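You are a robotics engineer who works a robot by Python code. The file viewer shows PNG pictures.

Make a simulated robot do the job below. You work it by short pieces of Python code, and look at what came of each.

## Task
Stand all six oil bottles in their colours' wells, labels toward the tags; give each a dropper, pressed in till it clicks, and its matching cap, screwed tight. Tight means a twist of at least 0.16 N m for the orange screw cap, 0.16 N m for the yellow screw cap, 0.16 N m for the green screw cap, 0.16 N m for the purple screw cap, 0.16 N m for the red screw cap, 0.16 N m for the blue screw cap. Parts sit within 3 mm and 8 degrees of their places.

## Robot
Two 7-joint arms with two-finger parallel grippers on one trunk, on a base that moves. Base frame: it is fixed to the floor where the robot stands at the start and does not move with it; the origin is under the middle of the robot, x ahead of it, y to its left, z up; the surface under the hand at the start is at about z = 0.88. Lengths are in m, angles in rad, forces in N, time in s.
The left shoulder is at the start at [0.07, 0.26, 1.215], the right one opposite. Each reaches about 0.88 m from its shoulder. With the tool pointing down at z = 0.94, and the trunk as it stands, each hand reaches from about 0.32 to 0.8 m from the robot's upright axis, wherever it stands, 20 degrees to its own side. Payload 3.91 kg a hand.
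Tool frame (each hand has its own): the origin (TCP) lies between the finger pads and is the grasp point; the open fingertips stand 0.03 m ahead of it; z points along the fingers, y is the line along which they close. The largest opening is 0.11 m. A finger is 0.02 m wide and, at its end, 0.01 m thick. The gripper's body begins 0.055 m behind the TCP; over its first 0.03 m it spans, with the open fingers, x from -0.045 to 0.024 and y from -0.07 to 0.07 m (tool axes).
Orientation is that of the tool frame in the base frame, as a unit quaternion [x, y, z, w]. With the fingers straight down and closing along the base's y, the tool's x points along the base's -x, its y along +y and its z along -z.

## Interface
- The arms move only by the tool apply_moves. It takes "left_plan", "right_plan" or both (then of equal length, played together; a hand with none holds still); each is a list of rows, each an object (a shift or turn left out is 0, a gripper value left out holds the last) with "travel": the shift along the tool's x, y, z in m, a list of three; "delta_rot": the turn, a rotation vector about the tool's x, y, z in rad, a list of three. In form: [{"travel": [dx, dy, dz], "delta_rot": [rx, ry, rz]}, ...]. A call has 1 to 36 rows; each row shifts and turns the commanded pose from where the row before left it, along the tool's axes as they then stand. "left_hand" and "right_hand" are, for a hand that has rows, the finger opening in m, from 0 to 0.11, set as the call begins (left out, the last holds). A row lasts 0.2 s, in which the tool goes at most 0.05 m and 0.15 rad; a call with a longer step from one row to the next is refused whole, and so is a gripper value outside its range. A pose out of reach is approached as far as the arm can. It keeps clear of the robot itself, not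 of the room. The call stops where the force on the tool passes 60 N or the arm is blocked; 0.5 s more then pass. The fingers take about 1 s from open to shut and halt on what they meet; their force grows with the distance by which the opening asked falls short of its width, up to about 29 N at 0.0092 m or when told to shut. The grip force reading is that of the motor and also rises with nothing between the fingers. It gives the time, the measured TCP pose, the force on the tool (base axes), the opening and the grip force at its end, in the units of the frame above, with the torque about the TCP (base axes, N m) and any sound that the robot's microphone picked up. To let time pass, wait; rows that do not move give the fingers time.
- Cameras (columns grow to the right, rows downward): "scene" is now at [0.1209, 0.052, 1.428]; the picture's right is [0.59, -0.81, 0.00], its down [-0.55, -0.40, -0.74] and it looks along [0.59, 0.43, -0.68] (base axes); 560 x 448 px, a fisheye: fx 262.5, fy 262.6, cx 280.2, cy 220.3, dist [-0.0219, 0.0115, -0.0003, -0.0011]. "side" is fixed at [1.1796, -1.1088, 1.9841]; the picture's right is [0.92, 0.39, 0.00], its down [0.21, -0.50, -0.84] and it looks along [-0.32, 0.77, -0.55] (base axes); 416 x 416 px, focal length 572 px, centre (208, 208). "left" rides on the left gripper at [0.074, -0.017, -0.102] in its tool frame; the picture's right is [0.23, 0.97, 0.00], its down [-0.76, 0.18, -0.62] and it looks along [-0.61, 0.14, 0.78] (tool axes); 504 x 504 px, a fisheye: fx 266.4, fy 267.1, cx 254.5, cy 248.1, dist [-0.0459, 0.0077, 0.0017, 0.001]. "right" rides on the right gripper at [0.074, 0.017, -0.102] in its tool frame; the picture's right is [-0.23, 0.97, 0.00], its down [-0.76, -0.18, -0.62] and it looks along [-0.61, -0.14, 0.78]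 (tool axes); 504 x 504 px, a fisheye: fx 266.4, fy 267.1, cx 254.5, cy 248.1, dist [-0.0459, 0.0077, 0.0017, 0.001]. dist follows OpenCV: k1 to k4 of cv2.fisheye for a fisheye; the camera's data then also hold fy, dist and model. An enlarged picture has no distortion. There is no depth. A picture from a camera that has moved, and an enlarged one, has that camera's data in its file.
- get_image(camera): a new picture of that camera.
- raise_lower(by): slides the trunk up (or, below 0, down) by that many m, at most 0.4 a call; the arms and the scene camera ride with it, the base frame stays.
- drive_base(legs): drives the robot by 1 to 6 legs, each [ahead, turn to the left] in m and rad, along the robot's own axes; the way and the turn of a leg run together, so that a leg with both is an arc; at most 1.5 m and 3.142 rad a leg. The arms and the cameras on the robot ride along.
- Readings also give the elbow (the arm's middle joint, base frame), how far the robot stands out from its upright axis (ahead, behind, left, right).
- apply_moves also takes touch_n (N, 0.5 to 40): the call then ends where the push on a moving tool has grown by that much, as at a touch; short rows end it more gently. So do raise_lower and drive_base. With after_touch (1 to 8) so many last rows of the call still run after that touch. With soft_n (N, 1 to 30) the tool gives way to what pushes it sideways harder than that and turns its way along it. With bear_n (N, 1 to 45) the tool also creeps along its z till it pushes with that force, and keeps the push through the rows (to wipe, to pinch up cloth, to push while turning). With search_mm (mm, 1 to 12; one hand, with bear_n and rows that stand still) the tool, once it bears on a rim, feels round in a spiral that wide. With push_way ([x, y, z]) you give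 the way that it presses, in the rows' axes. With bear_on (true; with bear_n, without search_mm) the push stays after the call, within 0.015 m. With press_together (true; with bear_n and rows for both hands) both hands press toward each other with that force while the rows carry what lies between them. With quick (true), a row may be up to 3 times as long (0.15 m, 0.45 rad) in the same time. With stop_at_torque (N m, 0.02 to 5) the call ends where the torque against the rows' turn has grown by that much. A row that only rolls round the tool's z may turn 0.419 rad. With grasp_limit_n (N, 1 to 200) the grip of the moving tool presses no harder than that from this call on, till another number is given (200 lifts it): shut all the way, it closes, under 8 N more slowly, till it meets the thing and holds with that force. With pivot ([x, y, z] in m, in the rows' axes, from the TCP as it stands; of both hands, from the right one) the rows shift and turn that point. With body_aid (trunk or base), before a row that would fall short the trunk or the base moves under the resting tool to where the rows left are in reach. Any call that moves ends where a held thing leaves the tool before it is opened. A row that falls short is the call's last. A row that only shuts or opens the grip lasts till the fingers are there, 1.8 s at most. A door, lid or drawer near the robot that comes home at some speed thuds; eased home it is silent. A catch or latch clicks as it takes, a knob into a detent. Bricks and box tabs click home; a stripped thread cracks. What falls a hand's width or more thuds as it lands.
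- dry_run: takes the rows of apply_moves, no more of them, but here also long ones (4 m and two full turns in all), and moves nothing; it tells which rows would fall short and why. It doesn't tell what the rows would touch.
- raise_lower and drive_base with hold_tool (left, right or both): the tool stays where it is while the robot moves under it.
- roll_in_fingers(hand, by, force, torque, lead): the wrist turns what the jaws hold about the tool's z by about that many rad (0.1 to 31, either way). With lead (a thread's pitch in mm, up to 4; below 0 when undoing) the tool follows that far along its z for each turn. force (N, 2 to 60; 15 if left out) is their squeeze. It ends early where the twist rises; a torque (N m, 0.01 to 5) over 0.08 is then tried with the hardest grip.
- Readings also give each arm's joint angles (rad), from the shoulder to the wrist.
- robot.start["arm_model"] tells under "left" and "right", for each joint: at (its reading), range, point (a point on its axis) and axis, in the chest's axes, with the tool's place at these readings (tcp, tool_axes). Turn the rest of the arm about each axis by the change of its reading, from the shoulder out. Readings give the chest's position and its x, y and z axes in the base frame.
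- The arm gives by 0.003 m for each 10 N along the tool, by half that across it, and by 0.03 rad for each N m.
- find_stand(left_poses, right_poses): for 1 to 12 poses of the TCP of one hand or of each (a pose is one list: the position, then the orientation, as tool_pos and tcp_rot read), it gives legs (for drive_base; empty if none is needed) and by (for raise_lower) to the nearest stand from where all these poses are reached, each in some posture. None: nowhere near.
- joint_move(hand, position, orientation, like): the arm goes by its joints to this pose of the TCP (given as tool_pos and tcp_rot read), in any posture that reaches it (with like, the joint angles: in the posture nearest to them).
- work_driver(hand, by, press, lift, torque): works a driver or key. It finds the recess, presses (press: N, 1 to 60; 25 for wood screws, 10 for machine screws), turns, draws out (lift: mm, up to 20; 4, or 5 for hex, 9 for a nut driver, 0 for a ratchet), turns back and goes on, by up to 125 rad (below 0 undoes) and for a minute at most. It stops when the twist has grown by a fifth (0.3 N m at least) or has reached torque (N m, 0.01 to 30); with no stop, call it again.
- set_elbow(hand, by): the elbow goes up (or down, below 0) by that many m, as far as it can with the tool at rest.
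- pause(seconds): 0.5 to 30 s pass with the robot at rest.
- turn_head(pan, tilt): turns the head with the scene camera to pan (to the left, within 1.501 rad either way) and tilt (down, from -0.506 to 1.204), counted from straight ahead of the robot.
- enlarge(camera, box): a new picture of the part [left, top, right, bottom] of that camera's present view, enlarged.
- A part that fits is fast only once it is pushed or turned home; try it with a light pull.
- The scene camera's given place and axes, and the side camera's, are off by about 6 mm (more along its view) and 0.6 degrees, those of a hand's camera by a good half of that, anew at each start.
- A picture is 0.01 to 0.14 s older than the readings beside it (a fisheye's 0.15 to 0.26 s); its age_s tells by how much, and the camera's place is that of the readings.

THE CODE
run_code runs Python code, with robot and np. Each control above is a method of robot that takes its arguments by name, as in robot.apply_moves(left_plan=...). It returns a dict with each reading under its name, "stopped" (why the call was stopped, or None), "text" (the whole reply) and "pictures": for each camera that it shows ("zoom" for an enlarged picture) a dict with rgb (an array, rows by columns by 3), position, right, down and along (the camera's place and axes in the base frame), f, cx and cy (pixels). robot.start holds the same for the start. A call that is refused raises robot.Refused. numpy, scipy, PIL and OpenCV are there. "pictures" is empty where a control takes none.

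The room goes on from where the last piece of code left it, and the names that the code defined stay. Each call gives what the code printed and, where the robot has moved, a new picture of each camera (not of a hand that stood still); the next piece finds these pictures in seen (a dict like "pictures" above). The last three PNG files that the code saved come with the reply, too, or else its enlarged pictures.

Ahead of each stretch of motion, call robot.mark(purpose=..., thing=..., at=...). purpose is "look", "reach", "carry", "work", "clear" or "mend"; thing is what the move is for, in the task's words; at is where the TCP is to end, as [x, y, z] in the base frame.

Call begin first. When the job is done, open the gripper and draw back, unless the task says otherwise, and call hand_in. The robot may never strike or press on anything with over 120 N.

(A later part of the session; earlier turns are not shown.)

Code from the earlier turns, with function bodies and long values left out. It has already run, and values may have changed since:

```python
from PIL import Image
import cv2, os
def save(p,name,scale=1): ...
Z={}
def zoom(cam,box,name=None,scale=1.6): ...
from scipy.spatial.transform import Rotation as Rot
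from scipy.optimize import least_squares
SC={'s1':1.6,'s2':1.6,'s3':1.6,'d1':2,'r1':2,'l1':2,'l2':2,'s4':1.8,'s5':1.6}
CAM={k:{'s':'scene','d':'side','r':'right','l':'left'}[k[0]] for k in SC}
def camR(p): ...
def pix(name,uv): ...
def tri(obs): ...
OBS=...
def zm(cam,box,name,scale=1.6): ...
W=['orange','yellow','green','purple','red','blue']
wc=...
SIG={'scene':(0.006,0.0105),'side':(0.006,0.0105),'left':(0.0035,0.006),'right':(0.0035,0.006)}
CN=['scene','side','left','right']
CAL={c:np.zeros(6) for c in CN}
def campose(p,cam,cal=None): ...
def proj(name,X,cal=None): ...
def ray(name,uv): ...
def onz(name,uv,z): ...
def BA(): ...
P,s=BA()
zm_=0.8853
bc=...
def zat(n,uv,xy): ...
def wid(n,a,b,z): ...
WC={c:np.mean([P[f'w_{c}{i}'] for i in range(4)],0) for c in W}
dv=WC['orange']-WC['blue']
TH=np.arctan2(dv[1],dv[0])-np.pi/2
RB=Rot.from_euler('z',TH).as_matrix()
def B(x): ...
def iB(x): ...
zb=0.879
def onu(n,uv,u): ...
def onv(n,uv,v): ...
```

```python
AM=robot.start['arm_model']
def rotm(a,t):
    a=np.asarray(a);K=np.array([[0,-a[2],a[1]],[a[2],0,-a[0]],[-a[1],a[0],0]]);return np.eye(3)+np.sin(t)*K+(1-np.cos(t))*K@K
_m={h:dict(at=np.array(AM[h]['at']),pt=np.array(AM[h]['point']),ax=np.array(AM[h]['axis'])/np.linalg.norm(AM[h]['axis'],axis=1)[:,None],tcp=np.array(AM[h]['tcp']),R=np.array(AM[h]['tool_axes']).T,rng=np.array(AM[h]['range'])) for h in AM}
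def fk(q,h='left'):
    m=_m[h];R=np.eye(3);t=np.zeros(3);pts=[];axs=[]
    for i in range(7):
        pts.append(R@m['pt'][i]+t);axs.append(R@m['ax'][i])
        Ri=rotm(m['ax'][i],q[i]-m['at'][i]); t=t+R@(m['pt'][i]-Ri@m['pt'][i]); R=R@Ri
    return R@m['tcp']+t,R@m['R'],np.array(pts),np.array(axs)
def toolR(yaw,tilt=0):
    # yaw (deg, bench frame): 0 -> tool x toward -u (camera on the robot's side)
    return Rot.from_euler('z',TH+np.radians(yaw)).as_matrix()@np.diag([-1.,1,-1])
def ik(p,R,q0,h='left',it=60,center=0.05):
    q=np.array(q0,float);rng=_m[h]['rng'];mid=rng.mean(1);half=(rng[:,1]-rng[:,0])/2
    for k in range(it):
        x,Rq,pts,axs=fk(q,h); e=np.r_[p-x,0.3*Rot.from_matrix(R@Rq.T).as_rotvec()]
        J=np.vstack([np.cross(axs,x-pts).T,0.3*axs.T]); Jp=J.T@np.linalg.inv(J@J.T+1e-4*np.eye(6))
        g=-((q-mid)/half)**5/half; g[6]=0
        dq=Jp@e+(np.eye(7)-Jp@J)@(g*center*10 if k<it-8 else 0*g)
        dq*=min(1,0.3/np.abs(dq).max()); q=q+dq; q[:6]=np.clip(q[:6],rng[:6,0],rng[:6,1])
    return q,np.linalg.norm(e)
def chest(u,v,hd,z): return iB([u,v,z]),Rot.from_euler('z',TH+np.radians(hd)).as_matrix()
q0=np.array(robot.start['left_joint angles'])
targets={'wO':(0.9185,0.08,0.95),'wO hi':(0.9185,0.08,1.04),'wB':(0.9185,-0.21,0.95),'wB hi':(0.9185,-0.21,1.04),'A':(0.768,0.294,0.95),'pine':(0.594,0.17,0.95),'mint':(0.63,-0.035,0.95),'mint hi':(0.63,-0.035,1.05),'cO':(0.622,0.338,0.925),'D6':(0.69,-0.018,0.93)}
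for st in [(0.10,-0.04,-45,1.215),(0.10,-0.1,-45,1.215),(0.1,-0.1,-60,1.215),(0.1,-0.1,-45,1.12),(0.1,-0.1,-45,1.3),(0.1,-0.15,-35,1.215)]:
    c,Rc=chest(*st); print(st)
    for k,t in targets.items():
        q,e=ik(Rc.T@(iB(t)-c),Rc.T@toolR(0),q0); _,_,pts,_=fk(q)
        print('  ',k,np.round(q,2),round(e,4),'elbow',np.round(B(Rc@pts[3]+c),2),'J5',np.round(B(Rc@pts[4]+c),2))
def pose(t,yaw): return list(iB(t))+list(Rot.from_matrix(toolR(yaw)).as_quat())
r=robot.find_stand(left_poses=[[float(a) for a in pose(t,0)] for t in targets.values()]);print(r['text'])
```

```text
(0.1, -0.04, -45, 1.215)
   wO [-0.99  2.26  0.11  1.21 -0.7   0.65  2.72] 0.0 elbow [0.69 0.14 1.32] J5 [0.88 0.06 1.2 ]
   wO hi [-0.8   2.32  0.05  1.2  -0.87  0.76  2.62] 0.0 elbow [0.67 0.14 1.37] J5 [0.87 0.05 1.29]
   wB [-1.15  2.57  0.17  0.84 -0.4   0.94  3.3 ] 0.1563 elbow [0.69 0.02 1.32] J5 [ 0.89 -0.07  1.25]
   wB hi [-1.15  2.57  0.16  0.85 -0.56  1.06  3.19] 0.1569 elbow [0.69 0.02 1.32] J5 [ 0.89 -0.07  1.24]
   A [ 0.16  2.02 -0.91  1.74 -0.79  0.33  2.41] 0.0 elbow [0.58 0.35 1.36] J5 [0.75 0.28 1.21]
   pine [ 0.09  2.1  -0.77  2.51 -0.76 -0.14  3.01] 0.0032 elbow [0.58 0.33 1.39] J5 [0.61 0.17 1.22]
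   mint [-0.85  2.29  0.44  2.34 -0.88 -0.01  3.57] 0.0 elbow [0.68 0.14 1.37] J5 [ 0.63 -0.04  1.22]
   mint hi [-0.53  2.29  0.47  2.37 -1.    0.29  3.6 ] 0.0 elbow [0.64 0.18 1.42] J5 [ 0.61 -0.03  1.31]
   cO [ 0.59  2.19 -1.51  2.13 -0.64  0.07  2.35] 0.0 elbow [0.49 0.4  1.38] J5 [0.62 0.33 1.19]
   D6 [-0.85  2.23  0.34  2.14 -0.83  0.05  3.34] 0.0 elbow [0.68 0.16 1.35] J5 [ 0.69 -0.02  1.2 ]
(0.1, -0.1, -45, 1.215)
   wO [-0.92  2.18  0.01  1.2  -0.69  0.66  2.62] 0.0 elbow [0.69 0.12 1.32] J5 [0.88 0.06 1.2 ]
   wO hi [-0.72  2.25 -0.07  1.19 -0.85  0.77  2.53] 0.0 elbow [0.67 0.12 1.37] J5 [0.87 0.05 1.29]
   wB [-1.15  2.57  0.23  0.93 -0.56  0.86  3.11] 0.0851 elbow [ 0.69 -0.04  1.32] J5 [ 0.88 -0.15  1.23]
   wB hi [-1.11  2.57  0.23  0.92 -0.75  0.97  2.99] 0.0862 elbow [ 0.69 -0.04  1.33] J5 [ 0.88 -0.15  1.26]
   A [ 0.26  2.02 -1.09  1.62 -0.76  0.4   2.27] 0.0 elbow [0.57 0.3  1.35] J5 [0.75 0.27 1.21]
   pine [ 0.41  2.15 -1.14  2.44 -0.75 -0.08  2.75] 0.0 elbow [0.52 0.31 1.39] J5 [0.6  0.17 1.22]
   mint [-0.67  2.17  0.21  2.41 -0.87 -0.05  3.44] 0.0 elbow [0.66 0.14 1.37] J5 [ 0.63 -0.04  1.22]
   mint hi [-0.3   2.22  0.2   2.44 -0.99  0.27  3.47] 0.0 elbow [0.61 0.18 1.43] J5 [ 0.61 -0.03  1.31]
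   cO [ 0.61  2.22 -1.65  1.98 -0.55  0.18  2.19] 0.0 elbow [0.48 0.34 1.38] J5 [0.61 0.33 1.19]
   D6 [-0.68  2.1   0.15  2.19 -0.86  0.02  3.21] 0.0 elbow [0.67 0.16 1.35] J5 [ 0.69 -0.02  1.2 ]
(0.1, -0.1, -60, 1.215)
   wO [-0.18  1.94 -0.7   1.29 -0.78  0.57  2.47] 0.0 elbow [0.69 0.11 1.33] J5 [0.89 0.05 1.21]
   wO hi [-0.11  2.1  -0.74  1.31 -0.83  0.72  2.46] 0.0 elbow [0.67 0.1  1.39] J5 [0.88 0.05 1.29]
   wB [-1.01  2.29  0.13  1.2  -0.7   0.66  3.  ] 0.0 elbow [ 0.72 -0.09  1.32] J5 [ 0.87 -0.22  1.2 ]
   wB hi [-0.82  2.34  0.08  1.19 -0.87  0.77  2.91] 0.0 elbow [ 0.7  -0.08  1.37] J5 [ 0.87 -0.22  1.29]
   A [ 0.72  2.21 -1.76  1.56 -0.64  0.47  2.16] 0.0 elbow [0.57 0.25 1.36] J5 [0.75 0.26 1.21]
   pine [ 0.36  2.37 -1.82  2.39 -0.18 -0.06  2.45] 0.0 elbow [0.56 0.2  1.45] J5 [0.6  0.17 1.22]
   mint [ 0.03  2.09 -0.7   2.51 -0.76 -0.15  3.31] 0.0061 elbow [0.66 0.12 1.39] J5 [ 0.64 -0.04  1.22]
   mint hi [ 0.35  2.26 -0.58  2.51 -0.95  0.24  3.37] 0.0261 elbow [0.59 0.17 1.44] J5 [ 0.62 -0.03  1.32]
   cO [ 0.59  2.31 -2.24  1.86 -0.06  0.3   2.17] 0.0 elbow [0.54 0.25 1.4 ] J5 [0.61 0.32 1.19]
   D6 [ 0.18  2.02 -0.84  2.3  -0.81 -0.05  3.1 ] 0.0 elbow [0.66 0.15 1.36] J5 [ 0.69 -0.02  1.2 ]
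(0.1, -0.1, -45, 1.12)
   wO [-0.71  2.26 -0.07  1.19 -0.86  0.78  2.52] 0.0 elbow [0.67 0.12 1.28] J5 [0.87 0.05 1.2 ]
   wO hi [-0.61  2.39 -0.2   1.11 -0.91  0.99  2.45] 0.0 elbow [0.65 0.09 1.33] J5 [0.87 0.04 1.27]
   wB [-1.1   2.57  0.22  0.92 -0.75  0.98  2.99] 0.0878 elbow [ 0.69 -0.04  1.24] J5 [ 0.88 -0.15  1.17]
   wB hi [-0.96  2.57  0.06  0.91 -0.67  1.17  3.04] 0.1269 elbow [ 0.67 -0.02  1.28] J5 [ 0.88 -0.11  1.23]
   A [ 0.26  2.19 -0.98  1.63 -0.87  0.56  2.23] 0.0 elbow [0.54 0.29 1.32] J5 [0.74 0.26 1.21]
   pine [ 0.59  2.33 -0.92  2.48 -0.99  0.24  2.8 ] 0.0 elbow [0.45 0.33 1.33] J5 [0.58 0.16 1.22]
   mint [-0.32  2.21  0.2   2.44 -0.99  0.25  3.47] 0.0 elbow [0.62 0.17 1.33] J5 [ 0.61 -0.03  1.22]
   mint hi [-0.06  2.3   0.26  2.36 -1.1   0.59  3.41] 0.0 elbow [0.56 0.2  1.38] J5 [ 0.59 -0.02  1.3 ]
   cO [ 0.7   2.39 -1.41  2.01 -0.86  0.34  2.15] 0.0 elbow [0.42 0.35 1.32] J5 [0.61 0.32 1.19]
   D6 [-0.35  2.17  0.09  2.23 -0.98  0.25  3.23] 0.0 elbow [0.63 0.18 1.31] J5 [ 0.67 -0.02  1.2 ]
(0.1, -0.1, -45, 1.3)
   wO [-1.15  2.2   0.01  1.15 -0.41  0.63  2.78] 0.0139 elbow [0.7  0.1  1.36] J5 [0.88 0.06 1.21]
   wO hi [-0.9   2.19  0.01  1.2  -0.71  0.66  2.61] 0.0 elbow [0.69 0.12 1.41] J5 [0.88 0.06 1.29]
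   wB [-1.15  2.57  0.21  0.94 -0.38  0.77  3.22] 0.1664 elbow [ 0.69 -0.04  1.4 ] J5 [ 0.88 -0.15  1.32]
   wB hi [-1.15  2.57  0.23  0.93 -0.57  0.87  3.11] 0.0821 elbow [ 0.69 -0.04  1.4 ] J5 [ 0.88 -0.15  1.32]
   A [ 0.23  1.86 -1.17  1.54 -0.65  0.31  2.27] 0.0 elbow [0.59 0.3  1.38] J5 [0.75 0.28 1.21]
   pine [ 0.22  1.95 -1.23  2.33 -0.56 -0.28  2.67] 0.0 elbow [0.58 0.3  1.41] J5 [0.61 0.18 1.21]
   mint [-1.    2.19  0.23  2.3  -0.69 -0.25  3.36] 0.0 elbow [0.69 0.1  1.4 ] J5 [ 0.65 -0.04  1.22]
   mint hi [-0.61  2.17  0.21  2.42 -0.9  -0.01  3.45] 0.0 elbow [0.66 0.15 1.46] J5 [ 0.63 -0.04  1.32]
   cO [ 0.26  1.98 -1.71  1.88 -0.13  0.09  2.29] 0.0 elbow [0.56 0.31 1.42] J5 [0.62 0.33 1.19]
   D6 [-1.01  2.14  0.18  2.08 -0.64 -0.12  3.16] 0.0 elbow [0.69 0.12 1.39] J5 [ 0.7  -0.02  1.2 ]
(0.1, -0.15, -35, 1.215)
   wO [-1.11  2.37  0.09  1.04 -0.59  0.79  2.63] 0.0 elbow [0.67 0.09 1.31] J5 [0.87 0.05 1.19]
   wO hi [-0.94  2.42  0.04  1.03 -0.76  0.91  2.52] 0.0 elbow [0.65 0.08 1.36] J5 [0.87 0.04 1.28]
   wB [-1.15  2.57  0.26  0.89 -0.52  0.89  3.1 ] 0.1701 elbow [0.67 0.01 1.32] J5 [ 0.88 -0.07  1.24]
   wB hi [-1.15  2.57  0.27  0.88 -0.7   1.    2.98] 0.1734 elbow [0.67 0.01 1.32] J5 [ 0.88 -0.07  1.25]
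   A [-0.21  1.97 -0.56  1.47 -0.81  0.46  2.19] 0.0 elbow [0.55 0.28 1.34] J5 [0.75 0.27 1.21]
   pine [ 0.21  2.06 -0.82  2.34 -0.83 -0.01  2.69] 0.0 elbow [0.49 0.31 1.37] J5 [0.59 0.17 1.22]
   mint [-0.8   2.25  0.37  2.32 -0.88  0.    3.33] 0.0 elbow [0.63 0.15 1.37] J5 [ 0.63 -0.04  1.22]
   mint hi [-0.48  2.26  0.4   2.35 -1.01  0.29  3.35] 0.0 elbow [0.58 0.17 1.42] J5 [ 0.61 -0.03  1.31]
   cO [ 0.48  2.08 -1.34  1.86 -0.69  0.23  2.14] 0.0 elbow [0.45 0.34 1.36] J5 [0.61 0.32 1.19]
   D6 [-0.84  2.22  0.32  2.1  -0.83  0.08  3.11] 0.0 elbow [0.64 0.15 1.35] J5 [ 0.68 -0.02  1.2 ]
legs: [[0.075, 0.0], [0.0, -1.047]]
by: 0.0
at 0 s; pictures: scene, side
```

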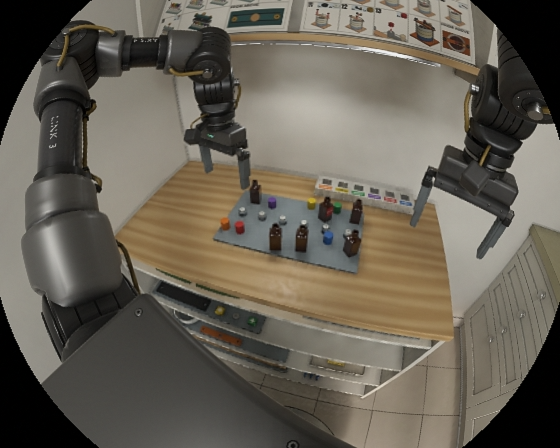

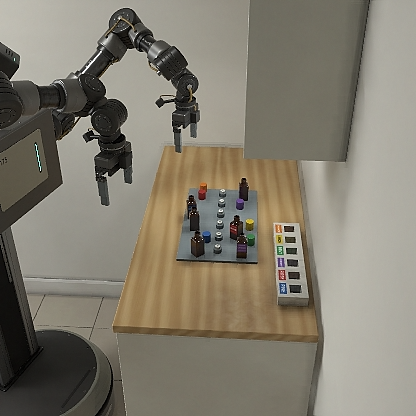

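```python
def ikj5(p,R,q0,j5,h='left',it=40):
    q=np.array(q0,float);q[4]=j5;rng=_m[h]['rng'];idx=[0,1,2,3,5,6]
    for k in range(it):
        x,Rq,pts,axs=fk(q,h); e=np.r_[p-x,0.3*Rot.from_matrix(R@Rq.T).as_rotvec()]
        if np.linalg.norm(e)<1e-5: break
        J=np.vstack([np.cross(axs,x-pts).T,0.3*axs.T])[:,idx]; dq=J.T@np.linalg.solve(J@J.T+1e-5*np.eye(6),e)
        dq*=min(1,0.3/np.abs(dq).max()); q[idx]+=dq
    return q,np.linalg.norm(e)
rng=_m['left']['rng']
for st in [(0.11,-0.15,-65,1.215),(0.11,-0.15,-65,1.1),(0.11,-0.1,-80,1.15)]:
    c,Rc=chest(*st); print(st,'shoulder',B(c+Rc@np.array([0.07,0.26,0])))
    for k in ['wO','wB','A','mint','pine']:
        t=np.array(targets[k]);
        if k[0]=='w': t[2]=1.0
        p=Rc.T@(iB(t)-c);R=Rc.T@toolR(0)
        q,e=ik(p,R,q0)
        for j5 in [-0.6,-1.0,-1.2,-1.4]:
            q,e=ikj5(p,R,q,j5); _,_,pts,_=fk(q)
            print('  ',k,np.round(q,2),round(e,4),'marg',round(min((q-rng[:,0])[:6].min(),(rng[:,1]-q)[:6].min()),2),'elbow',np.round(B(Rc@pts[3]+c),2),'J5',np.round(B(Rc@pts[4]+c),2))
```

```text
(0.11, -0.15, -65, 1.215) shoulder [ 0.3752 -0.1036  1.215 ]
   wO [ 0.16  2.08 -1.24  1.32 -0.6   0.71  2.46] 0.0 marg 0.49 elbow [0.68 0.06 1.37] J5 [0.88 0.05 1.25]
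   wO [ 0.42  2.   -1.18  1.24 -1.    0.59  2.22] 0.0 marg 0.47 elbow [0.68 0.09 1.34] J5 [0.89 0.05 1.25]
   wO [ 0.59  1.96 -1.16  1.18 -1.2   0.49  2.09] 0.0 marg 0.27 elbow [0.68 0.1  1.32] J5 [0.9  0.05 1.26]
   wO [ 0.82  1.9  -1.15  1.09 -1.4   0.34  1.98] 0.0 marg 0.07 elbow [0.68 0.11 1.29] J5 [0.91 0.06 1.26]
   wB [-0.58  2.22 -0.34  1.43 -0.6   0.65  3.01] 0.0 marg 0.34 elbow [ 0.71 -0.11  1.38] J5 [ 0.87 -0.22  1.25]
   wB [-0.56  2.06 -0.04  1.36 -1.    0.53  2.79] 0.0 marg 0.47 elbow [ 0.73 -0.07  1.35] J5 [ 0.88 -0.22  1.26]
   wB [-0.61  1.97  0.18  1.31 -1.2   0.44  2.68] 0.0 marg 0.27 elbow [ 0.74 -0.06  1.32] J5 [ 0.89 -0.22  1.26]
   wB [-0.74  1.88  0.5   1.24 -1.4   0.3   2.58] 0.0 marg 0.07 elbow [ 0.74 -0.05  1.29] J5 [ 0.9  -0.22  1.26]
   A [ 0.88  2.28 -2.04  1.38 -0.6   0.59  2.01] 0.0 marg 0.29 elbow [0.58 0.19 1.35] J5 [0.75 0.26 1.2 ]
   A [ 1.12  2.32 -1.89  1.3  -1.    0.46  1.77] 0.0 marg 0.25 elbow [0.55 0.22 1.31] J5 [0.76 0.26 1.21]
   A [ 1.26  2.33 -1.8   1.24 -1.2   0.35  1.66] 0.0 marg 0.23 elbow [0.55 0.23 1.28] J5 [0.77 0.27 1.21]
   A [ 1.41  2.34 -1.69  1.17 -1.4   0.19  1.55] 0.0 marg 0.07 elbow [0.54 0.24 1.25] J5 [0.77 0.28 1.22]
   mint [ 0.4   2.23 -1.32  2.54 -0.6  -0.18  3.01] 0.0 marg -0.03 elbow [0.63 0.1  1.41] J5 [ 0.64 -0.03  1.22]
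   mint [ 0.84  2.17 -1.38  2.56 -1.   -0.13  3.09] 0.0 marg -0.04 elbow [0.62 0.16 1.35] J5 [ 0.64 -0.03  1.22]
   mint [ 1.08  2.15 -1.44  2.57 -1.2  -0.09  3.13] 0.0 marg -0.06 elbow [0.61 0.18 1.3 ] J5 [ 0.64 -0.03  1.22]
   mint [ 1.34  2.14 -1.5   2.59 -1.4  -0.04  3.16] 0.0 marg -0.07 elbow [0.61 0.19 1.26] J5 [ 0.63 -0.04  1.22]
   pine [ 0.87  2.62 -2.    2.25 -0.6   0.05  2.21] 0.0 marg -0.06 elbow [0.46 0.21 1.41] J5 [0.59 0.17 1.22]
   pine [ 1.16  2.71 -1.83  2.24 -1.    0.04  2.2 ] 0.0 marg -0.15 elbow [0.41 0.25 1.34] J5 [0.59 0.17 1.22]
   pine [ 1.3   2.74 -1.74  2.24 -1.2   0.03  2.19] 0.0 marg -0.17 elbow [0.4  0.27 1.3 ] J5 [0.59 0.17 1.22]
   pine [ 1.44  2.76 -1.65  2.23 -1.4   0.02  2.18] 0.0 marg -0.19 elbow [0.39 0.27 1.26] J5 [0.59 0.17 1.22]
(0.11, -0.15, -65, 1.1) shoulder [ 0.3752 -0.1036  1.1   ]
   wO [ 0.06  2.27 -1.2   1.29 -0.6   0.95  2.45] 0.0 marg 0.29 elbow [0.65 0.03 1.32] J5 [0.87 0.04 1.24]
   wO [ 0.18  2.2  -1.06  1.2  -1.    0.86  2.19] 0.0 marg 0.37 elbow [0.66 0.05 1.3 ] J5 [0.88 0.03 1.24]
   wO [ 0.25  2.14 -0.97  1.13 -1.2   0.78  2.06] 0.0 marg 0.27 elbow [0.66 0.06 1.28] J5 [0.89 0.03 1.25]
   wO [ 0.32  2.08 -0.87  1.04 -1.4   0.66  1.93] 0.0 marg 0.07 elbow [0.67 0.07 1.26] J5 [0.9  0.04 1.25]
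   wB [-0.42  2.4  -0.48  1.39 -0.6   0.89  2.99] 0.0 marg 0.16 elbow [ 0.67 -0.11  1.34] J5 [ 0.86 -0.22  1.24]
   wB [-0.4   2.28 -0.24  1.32 -1.    0.8   2.76] 0.0 marg 0.29 elbow [ 0.69 -0.09  1.31] J5 [ 0.87 -0.23  1.24]
   wB [-0.41  2.21 -0.08  1.26 -1.2   0.72  2.65] 0.0 marg 0.27 elbow [ 0.7  -0.08  1.29] J5 [ 0.87 -0.23  1.25]
   wB [-0.45  2.12  0.12  1.19 -1.4   0.6   2.54] 0.0 marg 0.07 elbow [ 0.71 -0.07  1.27] J5 [ 0.88 -0.23  1.25]
   A [ 0.62  2.41 -1.87  1.4  -0.6   0.79  2.01] 0.0 marg 0.16 elbow [0.56 0.16 1.31] J5 [0.74 0.24 1.19]
   A [ 0.81  2.41 -1.71  1.32 -1.    0.69  1.79] 0.0 marg 0.16 elbow [0.54 0.19 1.28] J5 [0.76 0.25 1.2 ]
   A [ 0.92  2.4  -1.62  1.27 -1.2   0.6   1.68] 0.0 marg 0.17 elbow [0.54 0.2  1.26] J5 [0.76 0.25 1.2 ]
   A [ 1.04  2.38 -1.52  1.2  -1.4   0.47  1.57] 0.0 marg 0.07 elbow [0.54 0.21 1.23] J5 [0.77 0.26 1.21]
   mint [ 0.39  2.62 -1.11  2.56 -0.6   0.23  3.03] 0.0 marg -0.05 elbow [0.52 0.08 1.39] J5 [ 0.61 -0.04  1.22]
   mint [ 0.71  2.47 -0.97  2.59 -1.    0.3   3.11] 0.0 marg -0.07 elbow [0.53 0.16 1.32] J5 [ 0.61 -0.04  1.21]
   mint [ 0.87  2.39 -0.91  2.6  -1.2   0.35  3.15] 0.0 marg -0.09 elbow [0.55 0.18 1.28] J5 [ 0.6  -0.03  1.21]
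   mint [ 1.04  2.3  -0.87  2.62 -1.4   0.41  3.18] 0.0 marg -0.11 elbow [0.56 0.2  1.23] J5 [ 0.6  -0.03  1.21]
   pine [ 0.63  2.84 -1.78  2.27 -0.6   0.37  2.23] 0.0 marg -0.27 elbow [0.41 0.15 1.38] J5 [0.58 0.15 1.21]
   pine [ 0.91  2.86 -1.57  2.26 -1.    0.36  2.21] 0.0 marg -0.3 elbow [0.38 0.21 1.32] J5 [0.58 0.15 1.21]
   pine [ 1.04  2.86 -1.46  2.26 -1.2   0.35  2.21] 0.0 marg -0.29 elbow [0.37 0.23 1.28] J5 [0.58 0.15 1.21]
   pine [ 1.18  2.83 -1.35  2.26 -1.4   0.34  2.2 ] 0.0 marg -0.27 elbow [0.37 0.25 1.24] J5 [0.58 0.15 1.21]
(0.11, -0.1, -80, 1.15) shoulder [ 0.3782 -0.1238  1.15  ]
   wO [ 0.47  2.27 -1.68  1.3  -0.6   0.85  2.42] 0.0 marg 0.3 elbow [0.67 0.03 1.34] J5 [0.87 0.04 1.24]
   wO [ 0.65  2.24 -1.55  1.21 -1.    0.75  2.17] 0.0 marg 0.32 elbow [0.67 0.06 1.32] J5 [0.89 0.04 1.25]
   wO [ 0.76  2.22 -1.48  1.14 -1.2   0.66  2.04] 0.0 marg 0.27 elbow [0.67 0.07 1.3 ] J5 [0.9  0.04 1.25]
   wO [ 0.89  2.19 -1.4   1.06 -1.4   0.52  1.92] 0.0 marg 0.07 elbow [0.67 0.08 1.28] J5 [0.91 0.04 1.26]
   wB [-0.12  2.24 -0.87  1.46 -0.6   0.76  2.98] 0.0 marg 0.32 elbow [ 0.69 -0.11  1.36] J5 [ 0.87 -0.22  1.25]
   wB [ 0.03  2.12 -0.71  1.39 -1.    0.66  2.77] 0.0 marg 0.44 elbow [ 0.71 -0.08  1.33] J5 [ 0.87 -0.23  1.25]
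   wB [ 0.12  2.05 -0.63  1.34 -1.2   0.57  2.66] 0.0 marg 0.27 elbow [ 0.72 -0.07  1.31] J5 [ 0.88 -0.23  1.26]
   wB [ 0.21  1.96 -0.53  1.28 -1.4   0.45  2.57] 0.0 marg 0.07 elbow [ 0.73 -0.06  1.28] J5 [ 0.89 -0.23  1.26]
   A [ 0.9   2.53 -2.21  1.34 -0.6   0.73  1.97] 0.0 marg 0.03 elbow [0.57 0.16 1.32] J5 [0.75 0.25 1.2 ]
   A [ 1.06  2.58 -2.    1.26 -1.    0.62  1.73] 0.0 marg -0.01 elbow [0.55 0.18 1.29] J5 [0.76 0.25 1.2 ]
   A [ 1.16  2.59 -1.88  1.19 -1.2   0.52  1.61] 0.0 marg -0.03 elbow [0.55 0.2  1.27] J5 [0.77 0.26 1.21]
   A [ 1.27  2.6  -1.73  1.12 -1.4   0.37  1.5 ] 0.0 marg -0.03 elbow [0.55 0.21 1.24] J5 [0.77 0.27 1.21]
   mint [ 0.59  2.61 -1.56  2.56 -0.6   0.04  2.95] 0.0 marg -0.05 elbow [0.56 0.09 1.41] J5 [ 0.63 -0.04  1.22]
   mint [ 0.92  2.59 -1.42  2.58 -1.    0.11  3.04] 0.0 marg -0.07 elbow [0.56 0.15 1.34] J5 [ 0.62 -0.04  1.22]
   mint [ 1.09  2.57 -1.35  2.6  -1.2   0.16  3.07] 0.0 marg -0.09 elbow [0.56 0.18 1.29] J5 [ 0.62 -0.04  1.22]
   mint [ 1.26  2.54 -1.29  2.62 -1.4   0.21  3.1 ] 0.0 marg -0.1 elbow [0.57 0.19 1.25] J5 [ 0.61 -0.04  1.22]
   pine [ 0.8   2.94 -2.1   2.22 -0.6   0.25  2.16] 0.0 marg -0.37 elbow [0.43 0.16 1.39] J5 [0.58 0.15 1.22]
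   pine [ 1.04  3.04 -1.84  2.22 -1.    0.23  2.14] 0.0 marg -0.47 elbow [0.39 0.21 1.33] J5 [0.58 0.15 1.22]
   pine [ 1.17  3.07 -1.71  2.21 -1.2   0.22  2.13] 0.0 marg -0.5 elbow [0.38 0.23 1.29] J5 [0.59 0.16 1.22]
   pine [ 1.31  3.07 -1.57  2.21 -1.4   0.2   2.12] 0.0 marg -0.51 elbow [0.37 0.24 1.25] J5 [0.59 0.16 1.22]
at 0 s; pictures: none, as the robot has not moved
```

```python
import time,itertools
T2={'wO':(0.9185,0.08,0.95),'wO hi':(0.9185,0.08,1.04),'wB':(0.9185,-0.21,0.95),'wB hi':(0.9185,-0.21,1.04),'A':(0.768,0.294,0.95),'pine':(0.594,0.17,0.95),'pine hi':(0.6,0.17,1.0),'B':(0.609,0.10,0.95),'mint':(0.63,-0.035,0.95),'cO':(0.622,0.338,0.92),'cO hi':(0.63,0.33,0.98),'cB':(0.654,0.034,0.92)}
def evalstand(st,verbose=False):
    c,Rc=chest(*st); out={}
    for k,t in T2.items():
        p=Rc.T@(iB(t)-c);R=Rc.T@toolR(0)
        q,e=ik(p,R,[0.2,2.1,-0.9,1.6,-0.8,0.4,2.5],it=14); best=(-9,q)
        for j5 in [-1.0,-0.6,-0.2]:
            q,e=ikj5(p,R,q,j5,it=12)
            m=min((q-rng[:,0])[:6].min(),(rng[:,1]-q)[:6].min(),q[3]-0.6) if e<1e-3 else -1
            if m>best[0]: best=(m,q)
        out[k]=best
        if verbose: print(k,round(best[0],2),np.round(best[1],2))
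    return out
t0=time.time();res=[]
for u0,v0,hd,z in itertools.product([0.05,0.08,0.11],[-0.1,-0.15,-0.2],[-50,-60,-70],[1.215,1.28]):
    o=evalstand((u0,v0,hd,z)); k=min(o,key=lambda a:o[a][0]); res.append((round(o[k][0],2),k,u0,v0,hd,z,round(o['wB hi'][1][6],2),round(o['wO'][1][3],2)))
    if time.time()-t0>50: print('cut');break
for r_ in sorted(res,reverse=True)[:20]: print(r_)
```

```text
(np.float64(0.1), 'pine hi', 0.05, -0.2, -60, 1.215, np.float64(2.56), np.float64(0.88))
(np.float64(0.1), 'mint', 0.11, -0.2, -60, 1.28, np.float64(2.73), np.float64(1.19))
(np.float64(0.09), 'wB', 0.08, -0.2, -60, 1.28, np.float64(2.9), np.float64(1.01))
(np.float64(0.09), 'wB', 0.05, -0.15, -60, 1.215, np.float64(2.92), np.float64(1.0))
(np.float64(0.08), 'cO hi', 0.05, -0.15, -70, 1.28, np.float64(2.87), np.float64(0.86))
(np.float64(0.07), 'wB', 0.08, -0.2, -50, 1.215, np.float64(2.65), np.float64(1.02))
(np.float64(0.06), 'pine hi', 0.08, -0.1, -60, 1.215, np.float64(2.75), np.float64(1.21))
(np.float64(0.06), 'pine hi', 0.08, -0.15, -60, 1.215, np.float64(2.71), np.float64(1.19))
(np.float64(0.06), 'pine hi', 0.08, -0.2, -60, 1.215, np.float64(2.65), np.float64(1.09))
(np.float64(0.06), 'mint', 0.11, -0.15, -60, 1.28, np.float64(2.79), np.float64(1.24))
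(np.float64(0.04), 'mint', 0.11, -0.2, -50, 1.215, np.float64(2.75), np.float64(1.21))
(np.float64(0.04), 'cO', 0.08, -0.15, -70, 1.28, np.float64(2.67), np.float64(1.07))
(np.float64(0.04), 'A', 0.08, -0.2, -70, 1.28, np.float64(2.84), np.float64(0.94))
(np.float64(0.02), 'wB', 0.11, -0.1, -60, 1.28, np.float64(3.09), np.float64(1.31))
(np.float64(0.02), 'wB', 0.05, -0.1, -70, 1.28, np.float64(2.94), np.float64(0.98))
(np.float64(0.02), 'pine hi', 0.05, -0.1, -70, 1.215, np.float64(2.94), np.float64(1.06))
(np.float64(0.02), 'mint', 0.11, -0.15, -50, 1.215, np.float64(2.79), np.float64(1.28))
(np.float64(0.02), 'cO', 0.08, -0.1, -70, 1.28, np.float64(2.73), np.float64(1.17))
(np.float64(0.01), 'wB', 0.08, -0.15, -50, 1.215, np.float64(2.69), np.float64(1.1))
(np.float64(0.01), 'wB', 0.08, -0.15, -60, 1.28, np.float64(2.97), np.float64(1.12))
at 0 s; pictures: none, as the robot has not moved
```

```python
res=[]
for u0,v0,hd,z in itertools.product([0.07,0.085,0.10],[-0.17,-0.2,-0.23],[-54,-58,-62],[1.215,1.25]):
    o=evalstand((u0,v0,hd,z)); k=min(o,key=lambda a:o[a][0]); res.append((round(float(o[k][0]),2),k,u0,v0,hd,z,round(float(o['wB hi'][1][6]),2),round(float(o['wO'][1][3]),2),round(float(np.degrees(np.arctan2(v0,u0))))))
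for r_ in sorted(res,reverse=True)[:14]: print(r_)
evalstand(sorted(res,reverse=True)[0][2:6],True);
# hand body size
print('body', [B(tri(o)[0]) for o in [[('s10',(440,525)),('d4',(262,535))]]])
def box(n,pts,hand='right'):
    s=robot.start; Rh=Rot.from_quat(s[hand+'_tcp_rot']).as_matrix(); return proj(n,np.array(pts)@Rh.T+s[hand+'_tool_pos'])
def draw(n,segs,out=None,col=(0,255,0)):
    im=np.array(Image.fromarray(Z[n]['rgb']).resize((int(Z[n]['rgb'].shape[1]*SC[n]),int(Z[n]['rgb'].shape[0]*SC[n])),Image.LANCZOS))
    for s in segs:
        s=np.asarray(s)
        if len(s)==1: cv2.circle(im,tuple(int(v*16) for v in s[0]),40,col,1,cv2.LINE_AA,4)
        else: cv2.polylines(im,[(s*16).astype(np.int32)],False,col,1,cv2.LINE_AA,4)
    Image.fromarray(im).save((out or n+'_o')+'.png')
def rect(x0,x1,y0,y1,z): return [(x0,y0,z),(x1,y0,z),(x1,y1,z),(x0,y1,z),(x0,y0,z)]
def circ(r,z,c=(0,0),n=48): a=np.linspace(0,2*np.pi,n+1); return np.c_[c[0]+r*np.cos(a),c[1]+r*np.sin(a),z+0*a]
segs=[]
for h in ['left','right']:
    segs+=[box('d4',p_,h) for p_ in [rect(-.01,.01,.055,.065,.03),rect(-.01,.01,-.065,-.055,.03),rect(-.024,.024,-.065,.065,-.055),rect(-.024,.024,-.065,.065,-.1),circ(0.06,-0.19)]]
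draw('d4',segs)
zm('scene',[405,100,535,265],'s11',1.7)
draw('s11',[box('s11',p_) for p_ in [rect(-.01,.01,.055,.065,.03),rect(-.01,.01,-.065,-.055,.03),rect(-.024,.024,-.065,.065,-.055),rect(-.024,.024,-.065,.065,-.1),circ(0.06,-0.19)]])
zm('scene',[165,20,285,195],'s12',1.7)
draw('s12',[box('s12',p_,'left') for p_ in [rect(-.01,.01,.055,.065,.03),rect(-.01,.01,-.065,-.055,.03),rect(-.024,.024,-.065,.065,-.055),rect(-.024,.024,-.065,.065,-.1),circ(0.06,-0.19)]])
os.remove('s11.png');os.remove('s12.png')
```

```text
(0.15, 'wB', 0.07, -0.23, -58, 1.25, 2.58, 0.91, -73)
(0.15, 'pine hi', 0.085, -0.23, -58, 1.25, 2.63, 1.02, -70)
(0.13, 'pine hi', 0.07, -0.17, -62, 1.25, 2.65, 1.05, -68)
(0.13, 'pine hi', 0.07, -0.2, -62, 1.25, 2.62, 0.98, -71)
(0.13, 'pine hi', 0.07, -0.23, -62, 1.25, 2.57, 0.89, -73)
(0.13, 'mint', 0.085, -0.2, -58, 1.25, 2.67, 1.09, -67)
(0.12, 'pine hi', 0.07, -0.2, -54, 1.215, 2.63, 1.03, -71)
(0.12, 'pine hi', 0.07, -0.23, -54, 1.215, 2.59, 0.96, -73)
(0.12, 'mint', 0.1, -0.23, -54, 1.25, 2.68, 1.12, -67)
(0.12, 'mint', 0.1, -0.23, -58, 1.25, 2.67, 1.11, -67)
(0.11, 'wB', 0.085, -0.17, -58, 1.25, 2.71, 1.15, -63)
(0.11, 'wB', 0.085, -0.23, -54, 1.25, 2.64, 1.02, -70)
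(0.11, 'mint', 0.085, -0.17, -62, 1.25, 2.7, 1.15, -63)
(0.1, 'wB', 0.07, -0.2, -58, 1.25, 2.9, 0.99, -71)
wO 0.31 [-0.58  1.85 -0.85  0.91 -0.2   0.89  2.62]
wO hi 0.39 [-0.35  2.01 -1.07  0.99 -0.2   0.99  2.62]
wB 0.15 [-1.    2.25 -0.3   1.19 -0.2   0.72  3.11]
wB hi 0.35 [-0.8   2.13  0.1   1.1  -1.    0.68  2.58]
A 0.32 [ 0.78  1.94 -2.24  0.98 -0.2   0.85  2.2 ]
pine 0.26 [ 0.6   2.3  -2.07  1.98 -0.2   0.18  2.21]
pine hi 0.17 [ 0.48  2.4  -1.97  2.01 -0.2   0.28  2.23]
B 0.31 [ 0.43  2.25 -1.86  2.13 -0.2   0.07  2.38]
mint 0.21 [ 0.96  2.1  -1.53  2.3  -1.   -0.1   2.77]
cO 0.27 [ 1.16  2.28 -2.3   1.24 -0.6   0.55  1.72]
cO hi 0.25 [ 0.79  2.25 -2.31  1.36 -0.2   0.67  2.01]
cB 0.42 [ 0.7   2.12 -1.68  2.09 -0.6  -0.01  2.52]
body [array([ 0.4404, -0.1196,  1.2409])]
at 0 s; pictures: d4_o.png, s11_o.png, s12_o.png
```

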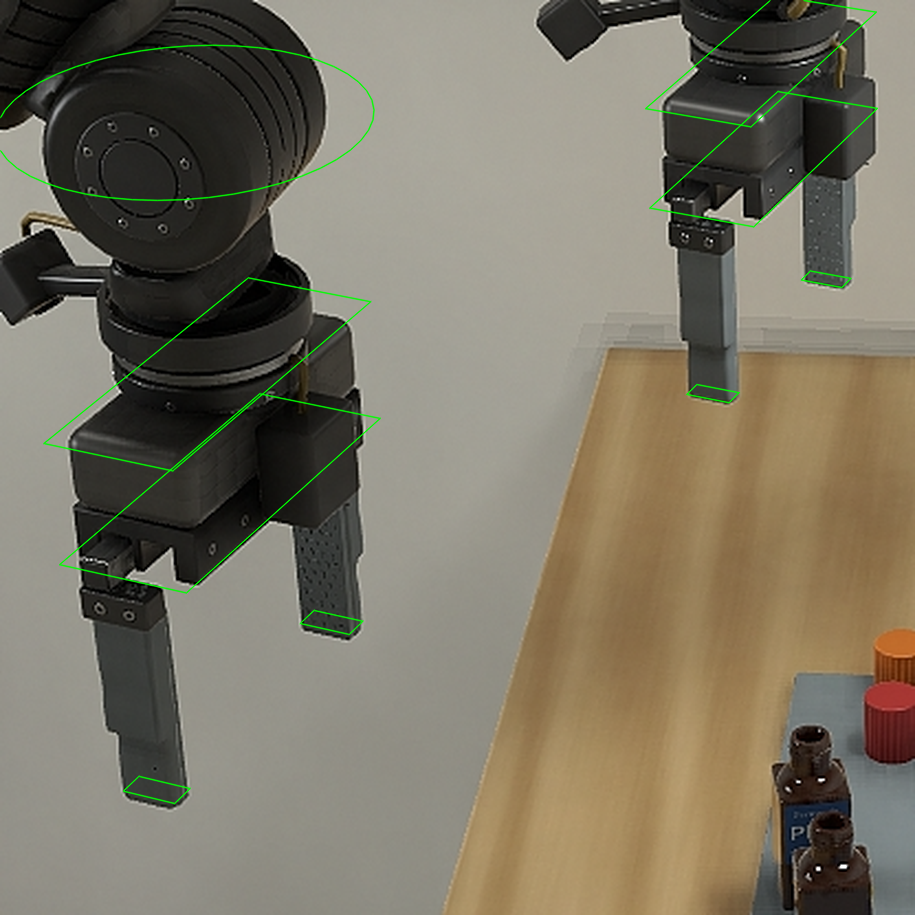

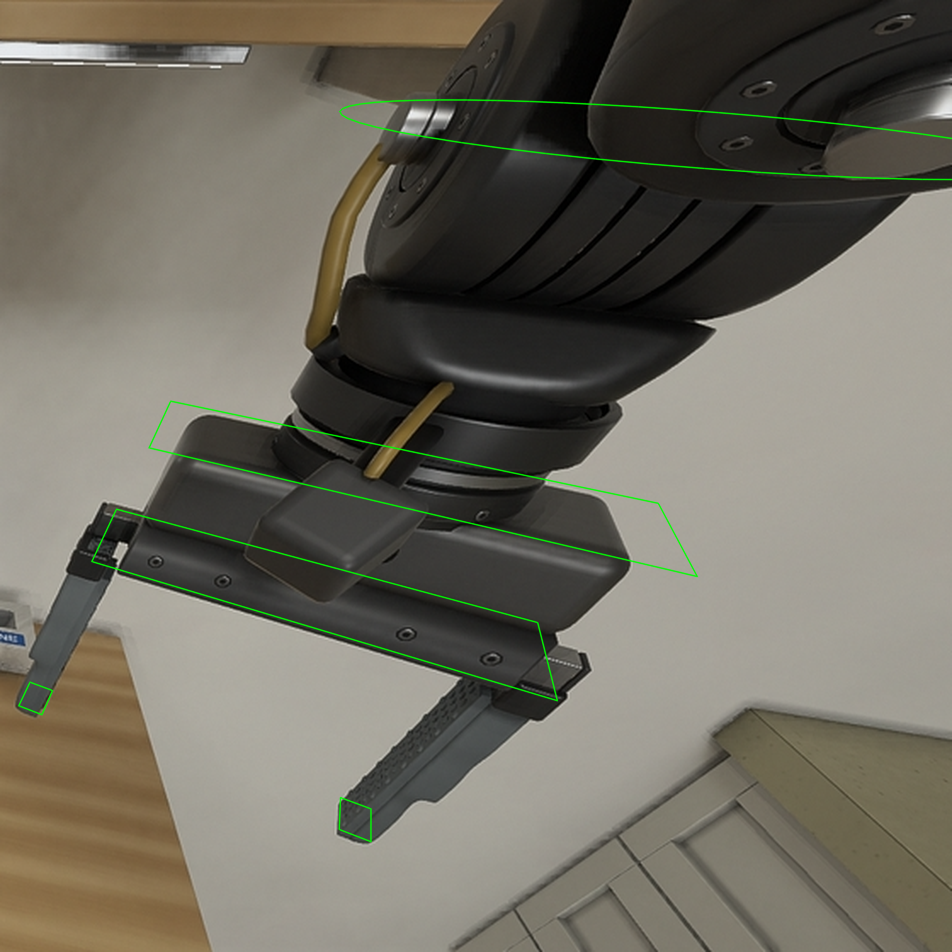

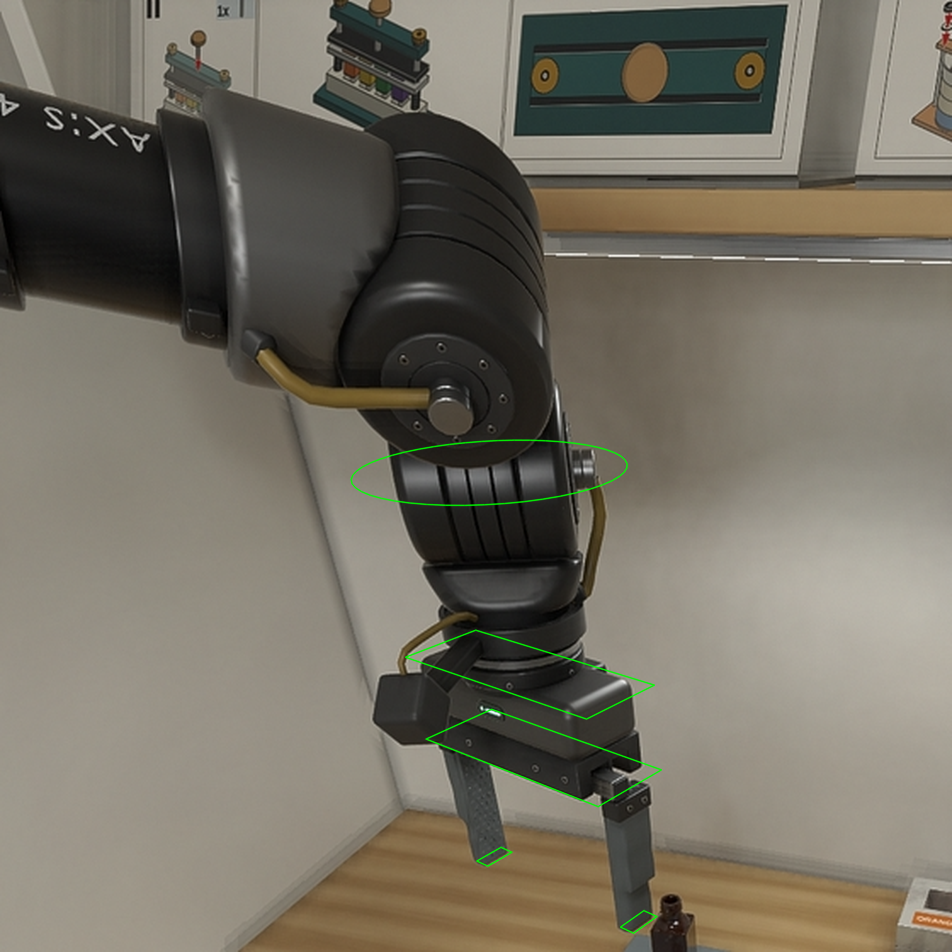

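```python
from scipy.ndimage import gaussian_filter1d
S={'r':robot.start,'yaw':-19.2}
def upd(r):
    if 'left_tool_pos' in r:
        S['r']=r
        Rm=Rot.from_quat(r['left_tcp_rot']).as_matrix(); xb=B(Rm[:,0]); y=np.degrees(np.arctan2(-xb[1],-xb[0]))
        S['yaw']+=(y-S['yaw']+180)%360-180
    return r
def cur():
    r=S['r']; return np.array(r['left_tool_pos']),Rot.from_quat(r['left_tcp_rot']).as_matrix()
def rep(r=None,tag=''):
    r=r or S['r']; Rm=Rot.from_quat(r['left_tcp_rot']).as_matrix()
    print(tag,'t',r.get('time'),'B',B(r['left_tool_pos']),'yaw %.2f'%S['yaw'],'zax',B(Rm[:,2])[:2],'F',B(r['left_force']).round(1),'T',B(r['left_torque']).round(3),'w',r['left_gripper_width'],'ff',r['left_finger_force'],'stop',r['stopped'])
    print('   q',r['left_joint angles'],'elbow',B(r['left_elbow']).round(2),'chest',B(r['chest position']))
    known=('time','left_','right_','trunk travel','robot x','stands out','chest ','head pan')
    ex=[l for l in r['text'].split('\n') if not l.startswith(known)]
    if ex: print('   >>',' | '.join(ex))
def rows_from(poses):
    p,R=cur(); rows=[]
    for pn,Rn in poses:
        rows.append({'travel':[float(a) for a in R.T@(pn-p)],'delta_rot':[float(a) for a in Rot.from_matrix(R.T@Rn).as_rotvec()]}); p,R=pn,Rn
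    return rows
def path(wps,step=0.035,rstep=0.14,rnd=0.015,nmin=2):
    p,R=cur(); K=np.array([list(B(p))+[S['yaw']]]+[list(w) for w in wps],float)
    c=np.maximum(np.linalg.norm(np.diff(K[:,:3],axis=0),axis=1)/step,np.abs(np.radians(np.diff(K[:,3])))/rstep)+1e-6
    s=np.r_[0,np.cumsum(c)]; M=600; ss=np.linspace(0,s[-1],M); D=np.array([np.interp(ss,s,K[:,j]) for j in range(4)]).T
    if len(wps)>1 and rnd>0:
        sg=min(rnd/step,s[-1]/6)/s[-1]*M; pad=int(4*sg)+1
        E=np.vstack([2*D[0]-D[pad:0:-1],D,2*D[-1]-D[-2:-pad-2:-1]]); D=gaussian_filter1d(E,sg,axis=0)[pad:-pad]
    n=max(nmin,int(np.ceil(s[-1]))+(2 if s[-1]>2 else 1 if s[-1]>0.7 else 0))
    w=np.ones(n)
    if n>=5: w[0]=w[-1]=0.3; w[1]=w[-2]=0.72
    elif n>=3: w[0]=w[-1]=0.55
    t=np.cumsum(w)/w.sum()*s[-1]; Q=np.array([np.interp(t,ss,D[:,j]) for j in range(4)]).T
    return [(iB(q[:3]),toolR(q[3])) for q in Q],Q
def go(wps,hand=None,step=0.035,rstep=0.135,rnd=0.015,dry=False,still=0,nmin=2,show=True,**kw):
    poses,Q=path(wps,step,rstep,rnd,nmin); rows=rows_from(poses)+[{}]*still
    rows=[r_ or {'travel':[0,0,0]} for r_ in rows]
    if dry:
        print(len(rows),robot.dry_run(left_plan=rows)['text']); return
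    if hand is not None: kw['left_hand']=hand
    if rstep>0.15: kw['quick']=True
    y0=S['yaw']; r=robot.apply_moves(left_plan=rows,**kw)
    if not r['stopped']: S['yaw']=Q[-1,3]
    upd(r)
    if show: rep(r)
    return r
def mark(purpose,thing,b): robot.mark(purpose=purpose,thing=thing,at=[float(a) for a in iB(b[:3])])
wp=[(0.60,0.235,1.075,-80),(0.67,0.15,1.045,-180)]
go(wp,dry=True)
mark('reach','lavender oil bottle',wp[-1])
r=go(wp,hand=0.056)
```

```text
23 every row is in reach
 t 5.2 B [0.6709 0.1507 1.044 ] yaw -179.91 zax [-0.0036  0.0026] F [0.3 0.2 0.3] T [0.013 0.038 0.   ] w 0.0564 ff 0.0 stop None
   q [-1.012, 2.566, 0.792, 1.492, -1.162, 0.497, -0.398] elbow [0.49 0.3  1.37] chest [-0.0003  0.0012  1.2151]
   >> left joints allow a turn about the tool's z of: [2.618, -3.491]
at 5 s; pictures: scene, left, side
```

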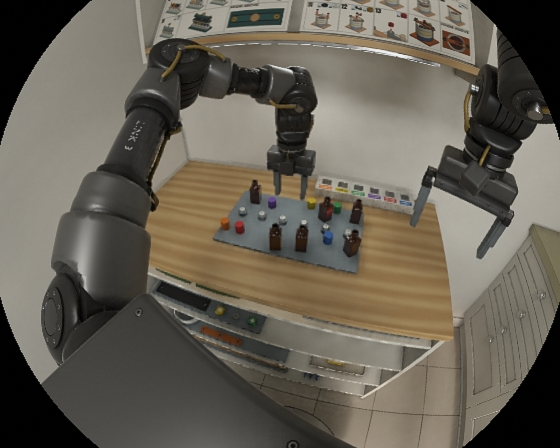

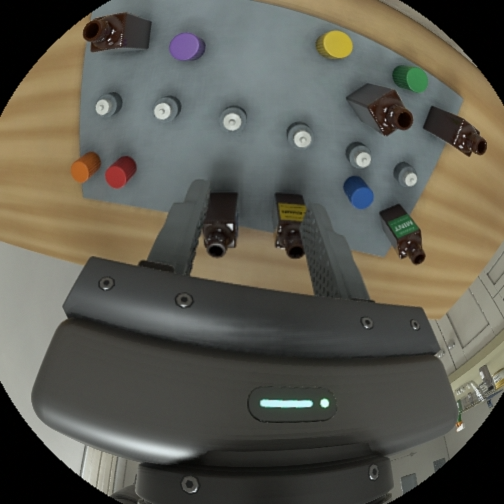

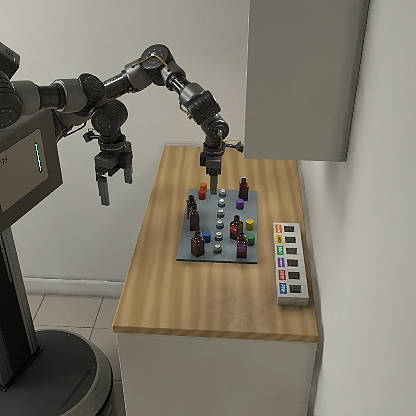

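```python
def rawproj(p,cam,X):
    o,R=campose(p,cam); q=(np.asarray(X)-o)@R
    if 'dist' in p:
        r_=np.hypot(q[...,0],q[...,1]); th=np.arctan2(r_,q[...,2]); k=p['dist']
        td=th*(1+k[0]*th**2+k[1]*th**4+k[2]*th**6+k[3]*th**8)
        return np.stack([p['f']*td*q[...,0]/r_+p['cx'],p['fy']*td*q[...,1]/r_+p['cy']],-1)
    return np.stack([q[...,0]/q[...,2]*p['f']+p['cx'],q[...,1]/q[...,2]*p['f']+p['cy']],-1)
RAW={}
def raw(cam):
    key=(cam,S['r']['time'])
    if key not in RAW: RAW[key]=robot.get_image(camera=cam)['pictures'][cam]
    return RAW[key]
def look(cam,X,half,name,scale=1.6,keep=False):
    p=raw(cam); c=rawproj(p,cam,X); o,_=campose(p,cam); h=max(half/np.linalg.norm(np.asarray(X)-o)*p['f'],12)
    H,Wd=p['rgb'].shape[:2]; b=[max(0,c[0]-h),max(0,c[1]-h),min(Wd,c[0]+h),min(H,c[1]+h)]
    z=robot.enlarge(camera=cam,box=[int(round(v)) for v in b])['pictures']['zoom']
    Z[name]=z;SC[name]=scale;CAM[name]=cam;z['tool']=cur()
    if keep: save(z,name+'.png',scale)
    return z
def img(n): return np.array(Image.fromarray(Z[n]['rgb']).resize((int(Z[n]['rgb'].shape[1]*SC[n]),int(Z[n]['rgb'].shape[0]*SC[n])),Image.BICUBIC))
def ov(n,curves,gain=1.0,col=(0,255,0)):
    im=img(n)
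    if gain!=1: im=(255*(im/255.)**(1/gain)).astype(np.uint8)
    for c in curves:
        s=proj(n,np.atleast_2d(c))
        if len(s)==1: cv2.circle(im,tuple(int(v*16) for v in s[0]),24,col,1,cv2.LINE_AA,4)
        else: cv2.polylines(im,[(s*16).astype(np.int32)],False,col,1,cv2.LINE_AA,4)
    return im
def sheet(ims,name,cols=3):
    h=max(i.shape[0] for i in ims);w=max(i.shape[1] for i in ims);rows=(len(ims)+cols-1)//cols
    o=np.zeros((rows*h,cols*w,3),np.uint8)
    for k,i in enumerate(ims): o[(k//cols)*h:(k//cols)*h+i.shape[0],(k%cols)*w:(k%cols)*w+i.shape[1]]=i
    Image.fromarray(o).save(name+'.png')
def dcurves(X): return [circ(0.00825,X[2]-0.0032,X[:2]),circ(0.0025,X[2],X[:2])]
ims=[]
for i in range(1,7):
    look('left',P[f'D{i}'],0.02,f'a_D{i}',0.8); ims.append(ov(f'a_D{i}',dcurves(P[f'D{i}'])))
sheet(ims,'o1')
ims=[]
for k in ['bA','bPine','bB','bMint','bRose','bLav']:
    look('left',P[k]-[0,0,0.03],0.055,f'a_{k}',0.9); ims.append(ov(f'a_{k}',[circ(0.0064,P[k][2],P[k][:2])],1.6))
sheet(ims,'o2')
```

```text
at 5 s; pictures: o1.png, o2.png
```

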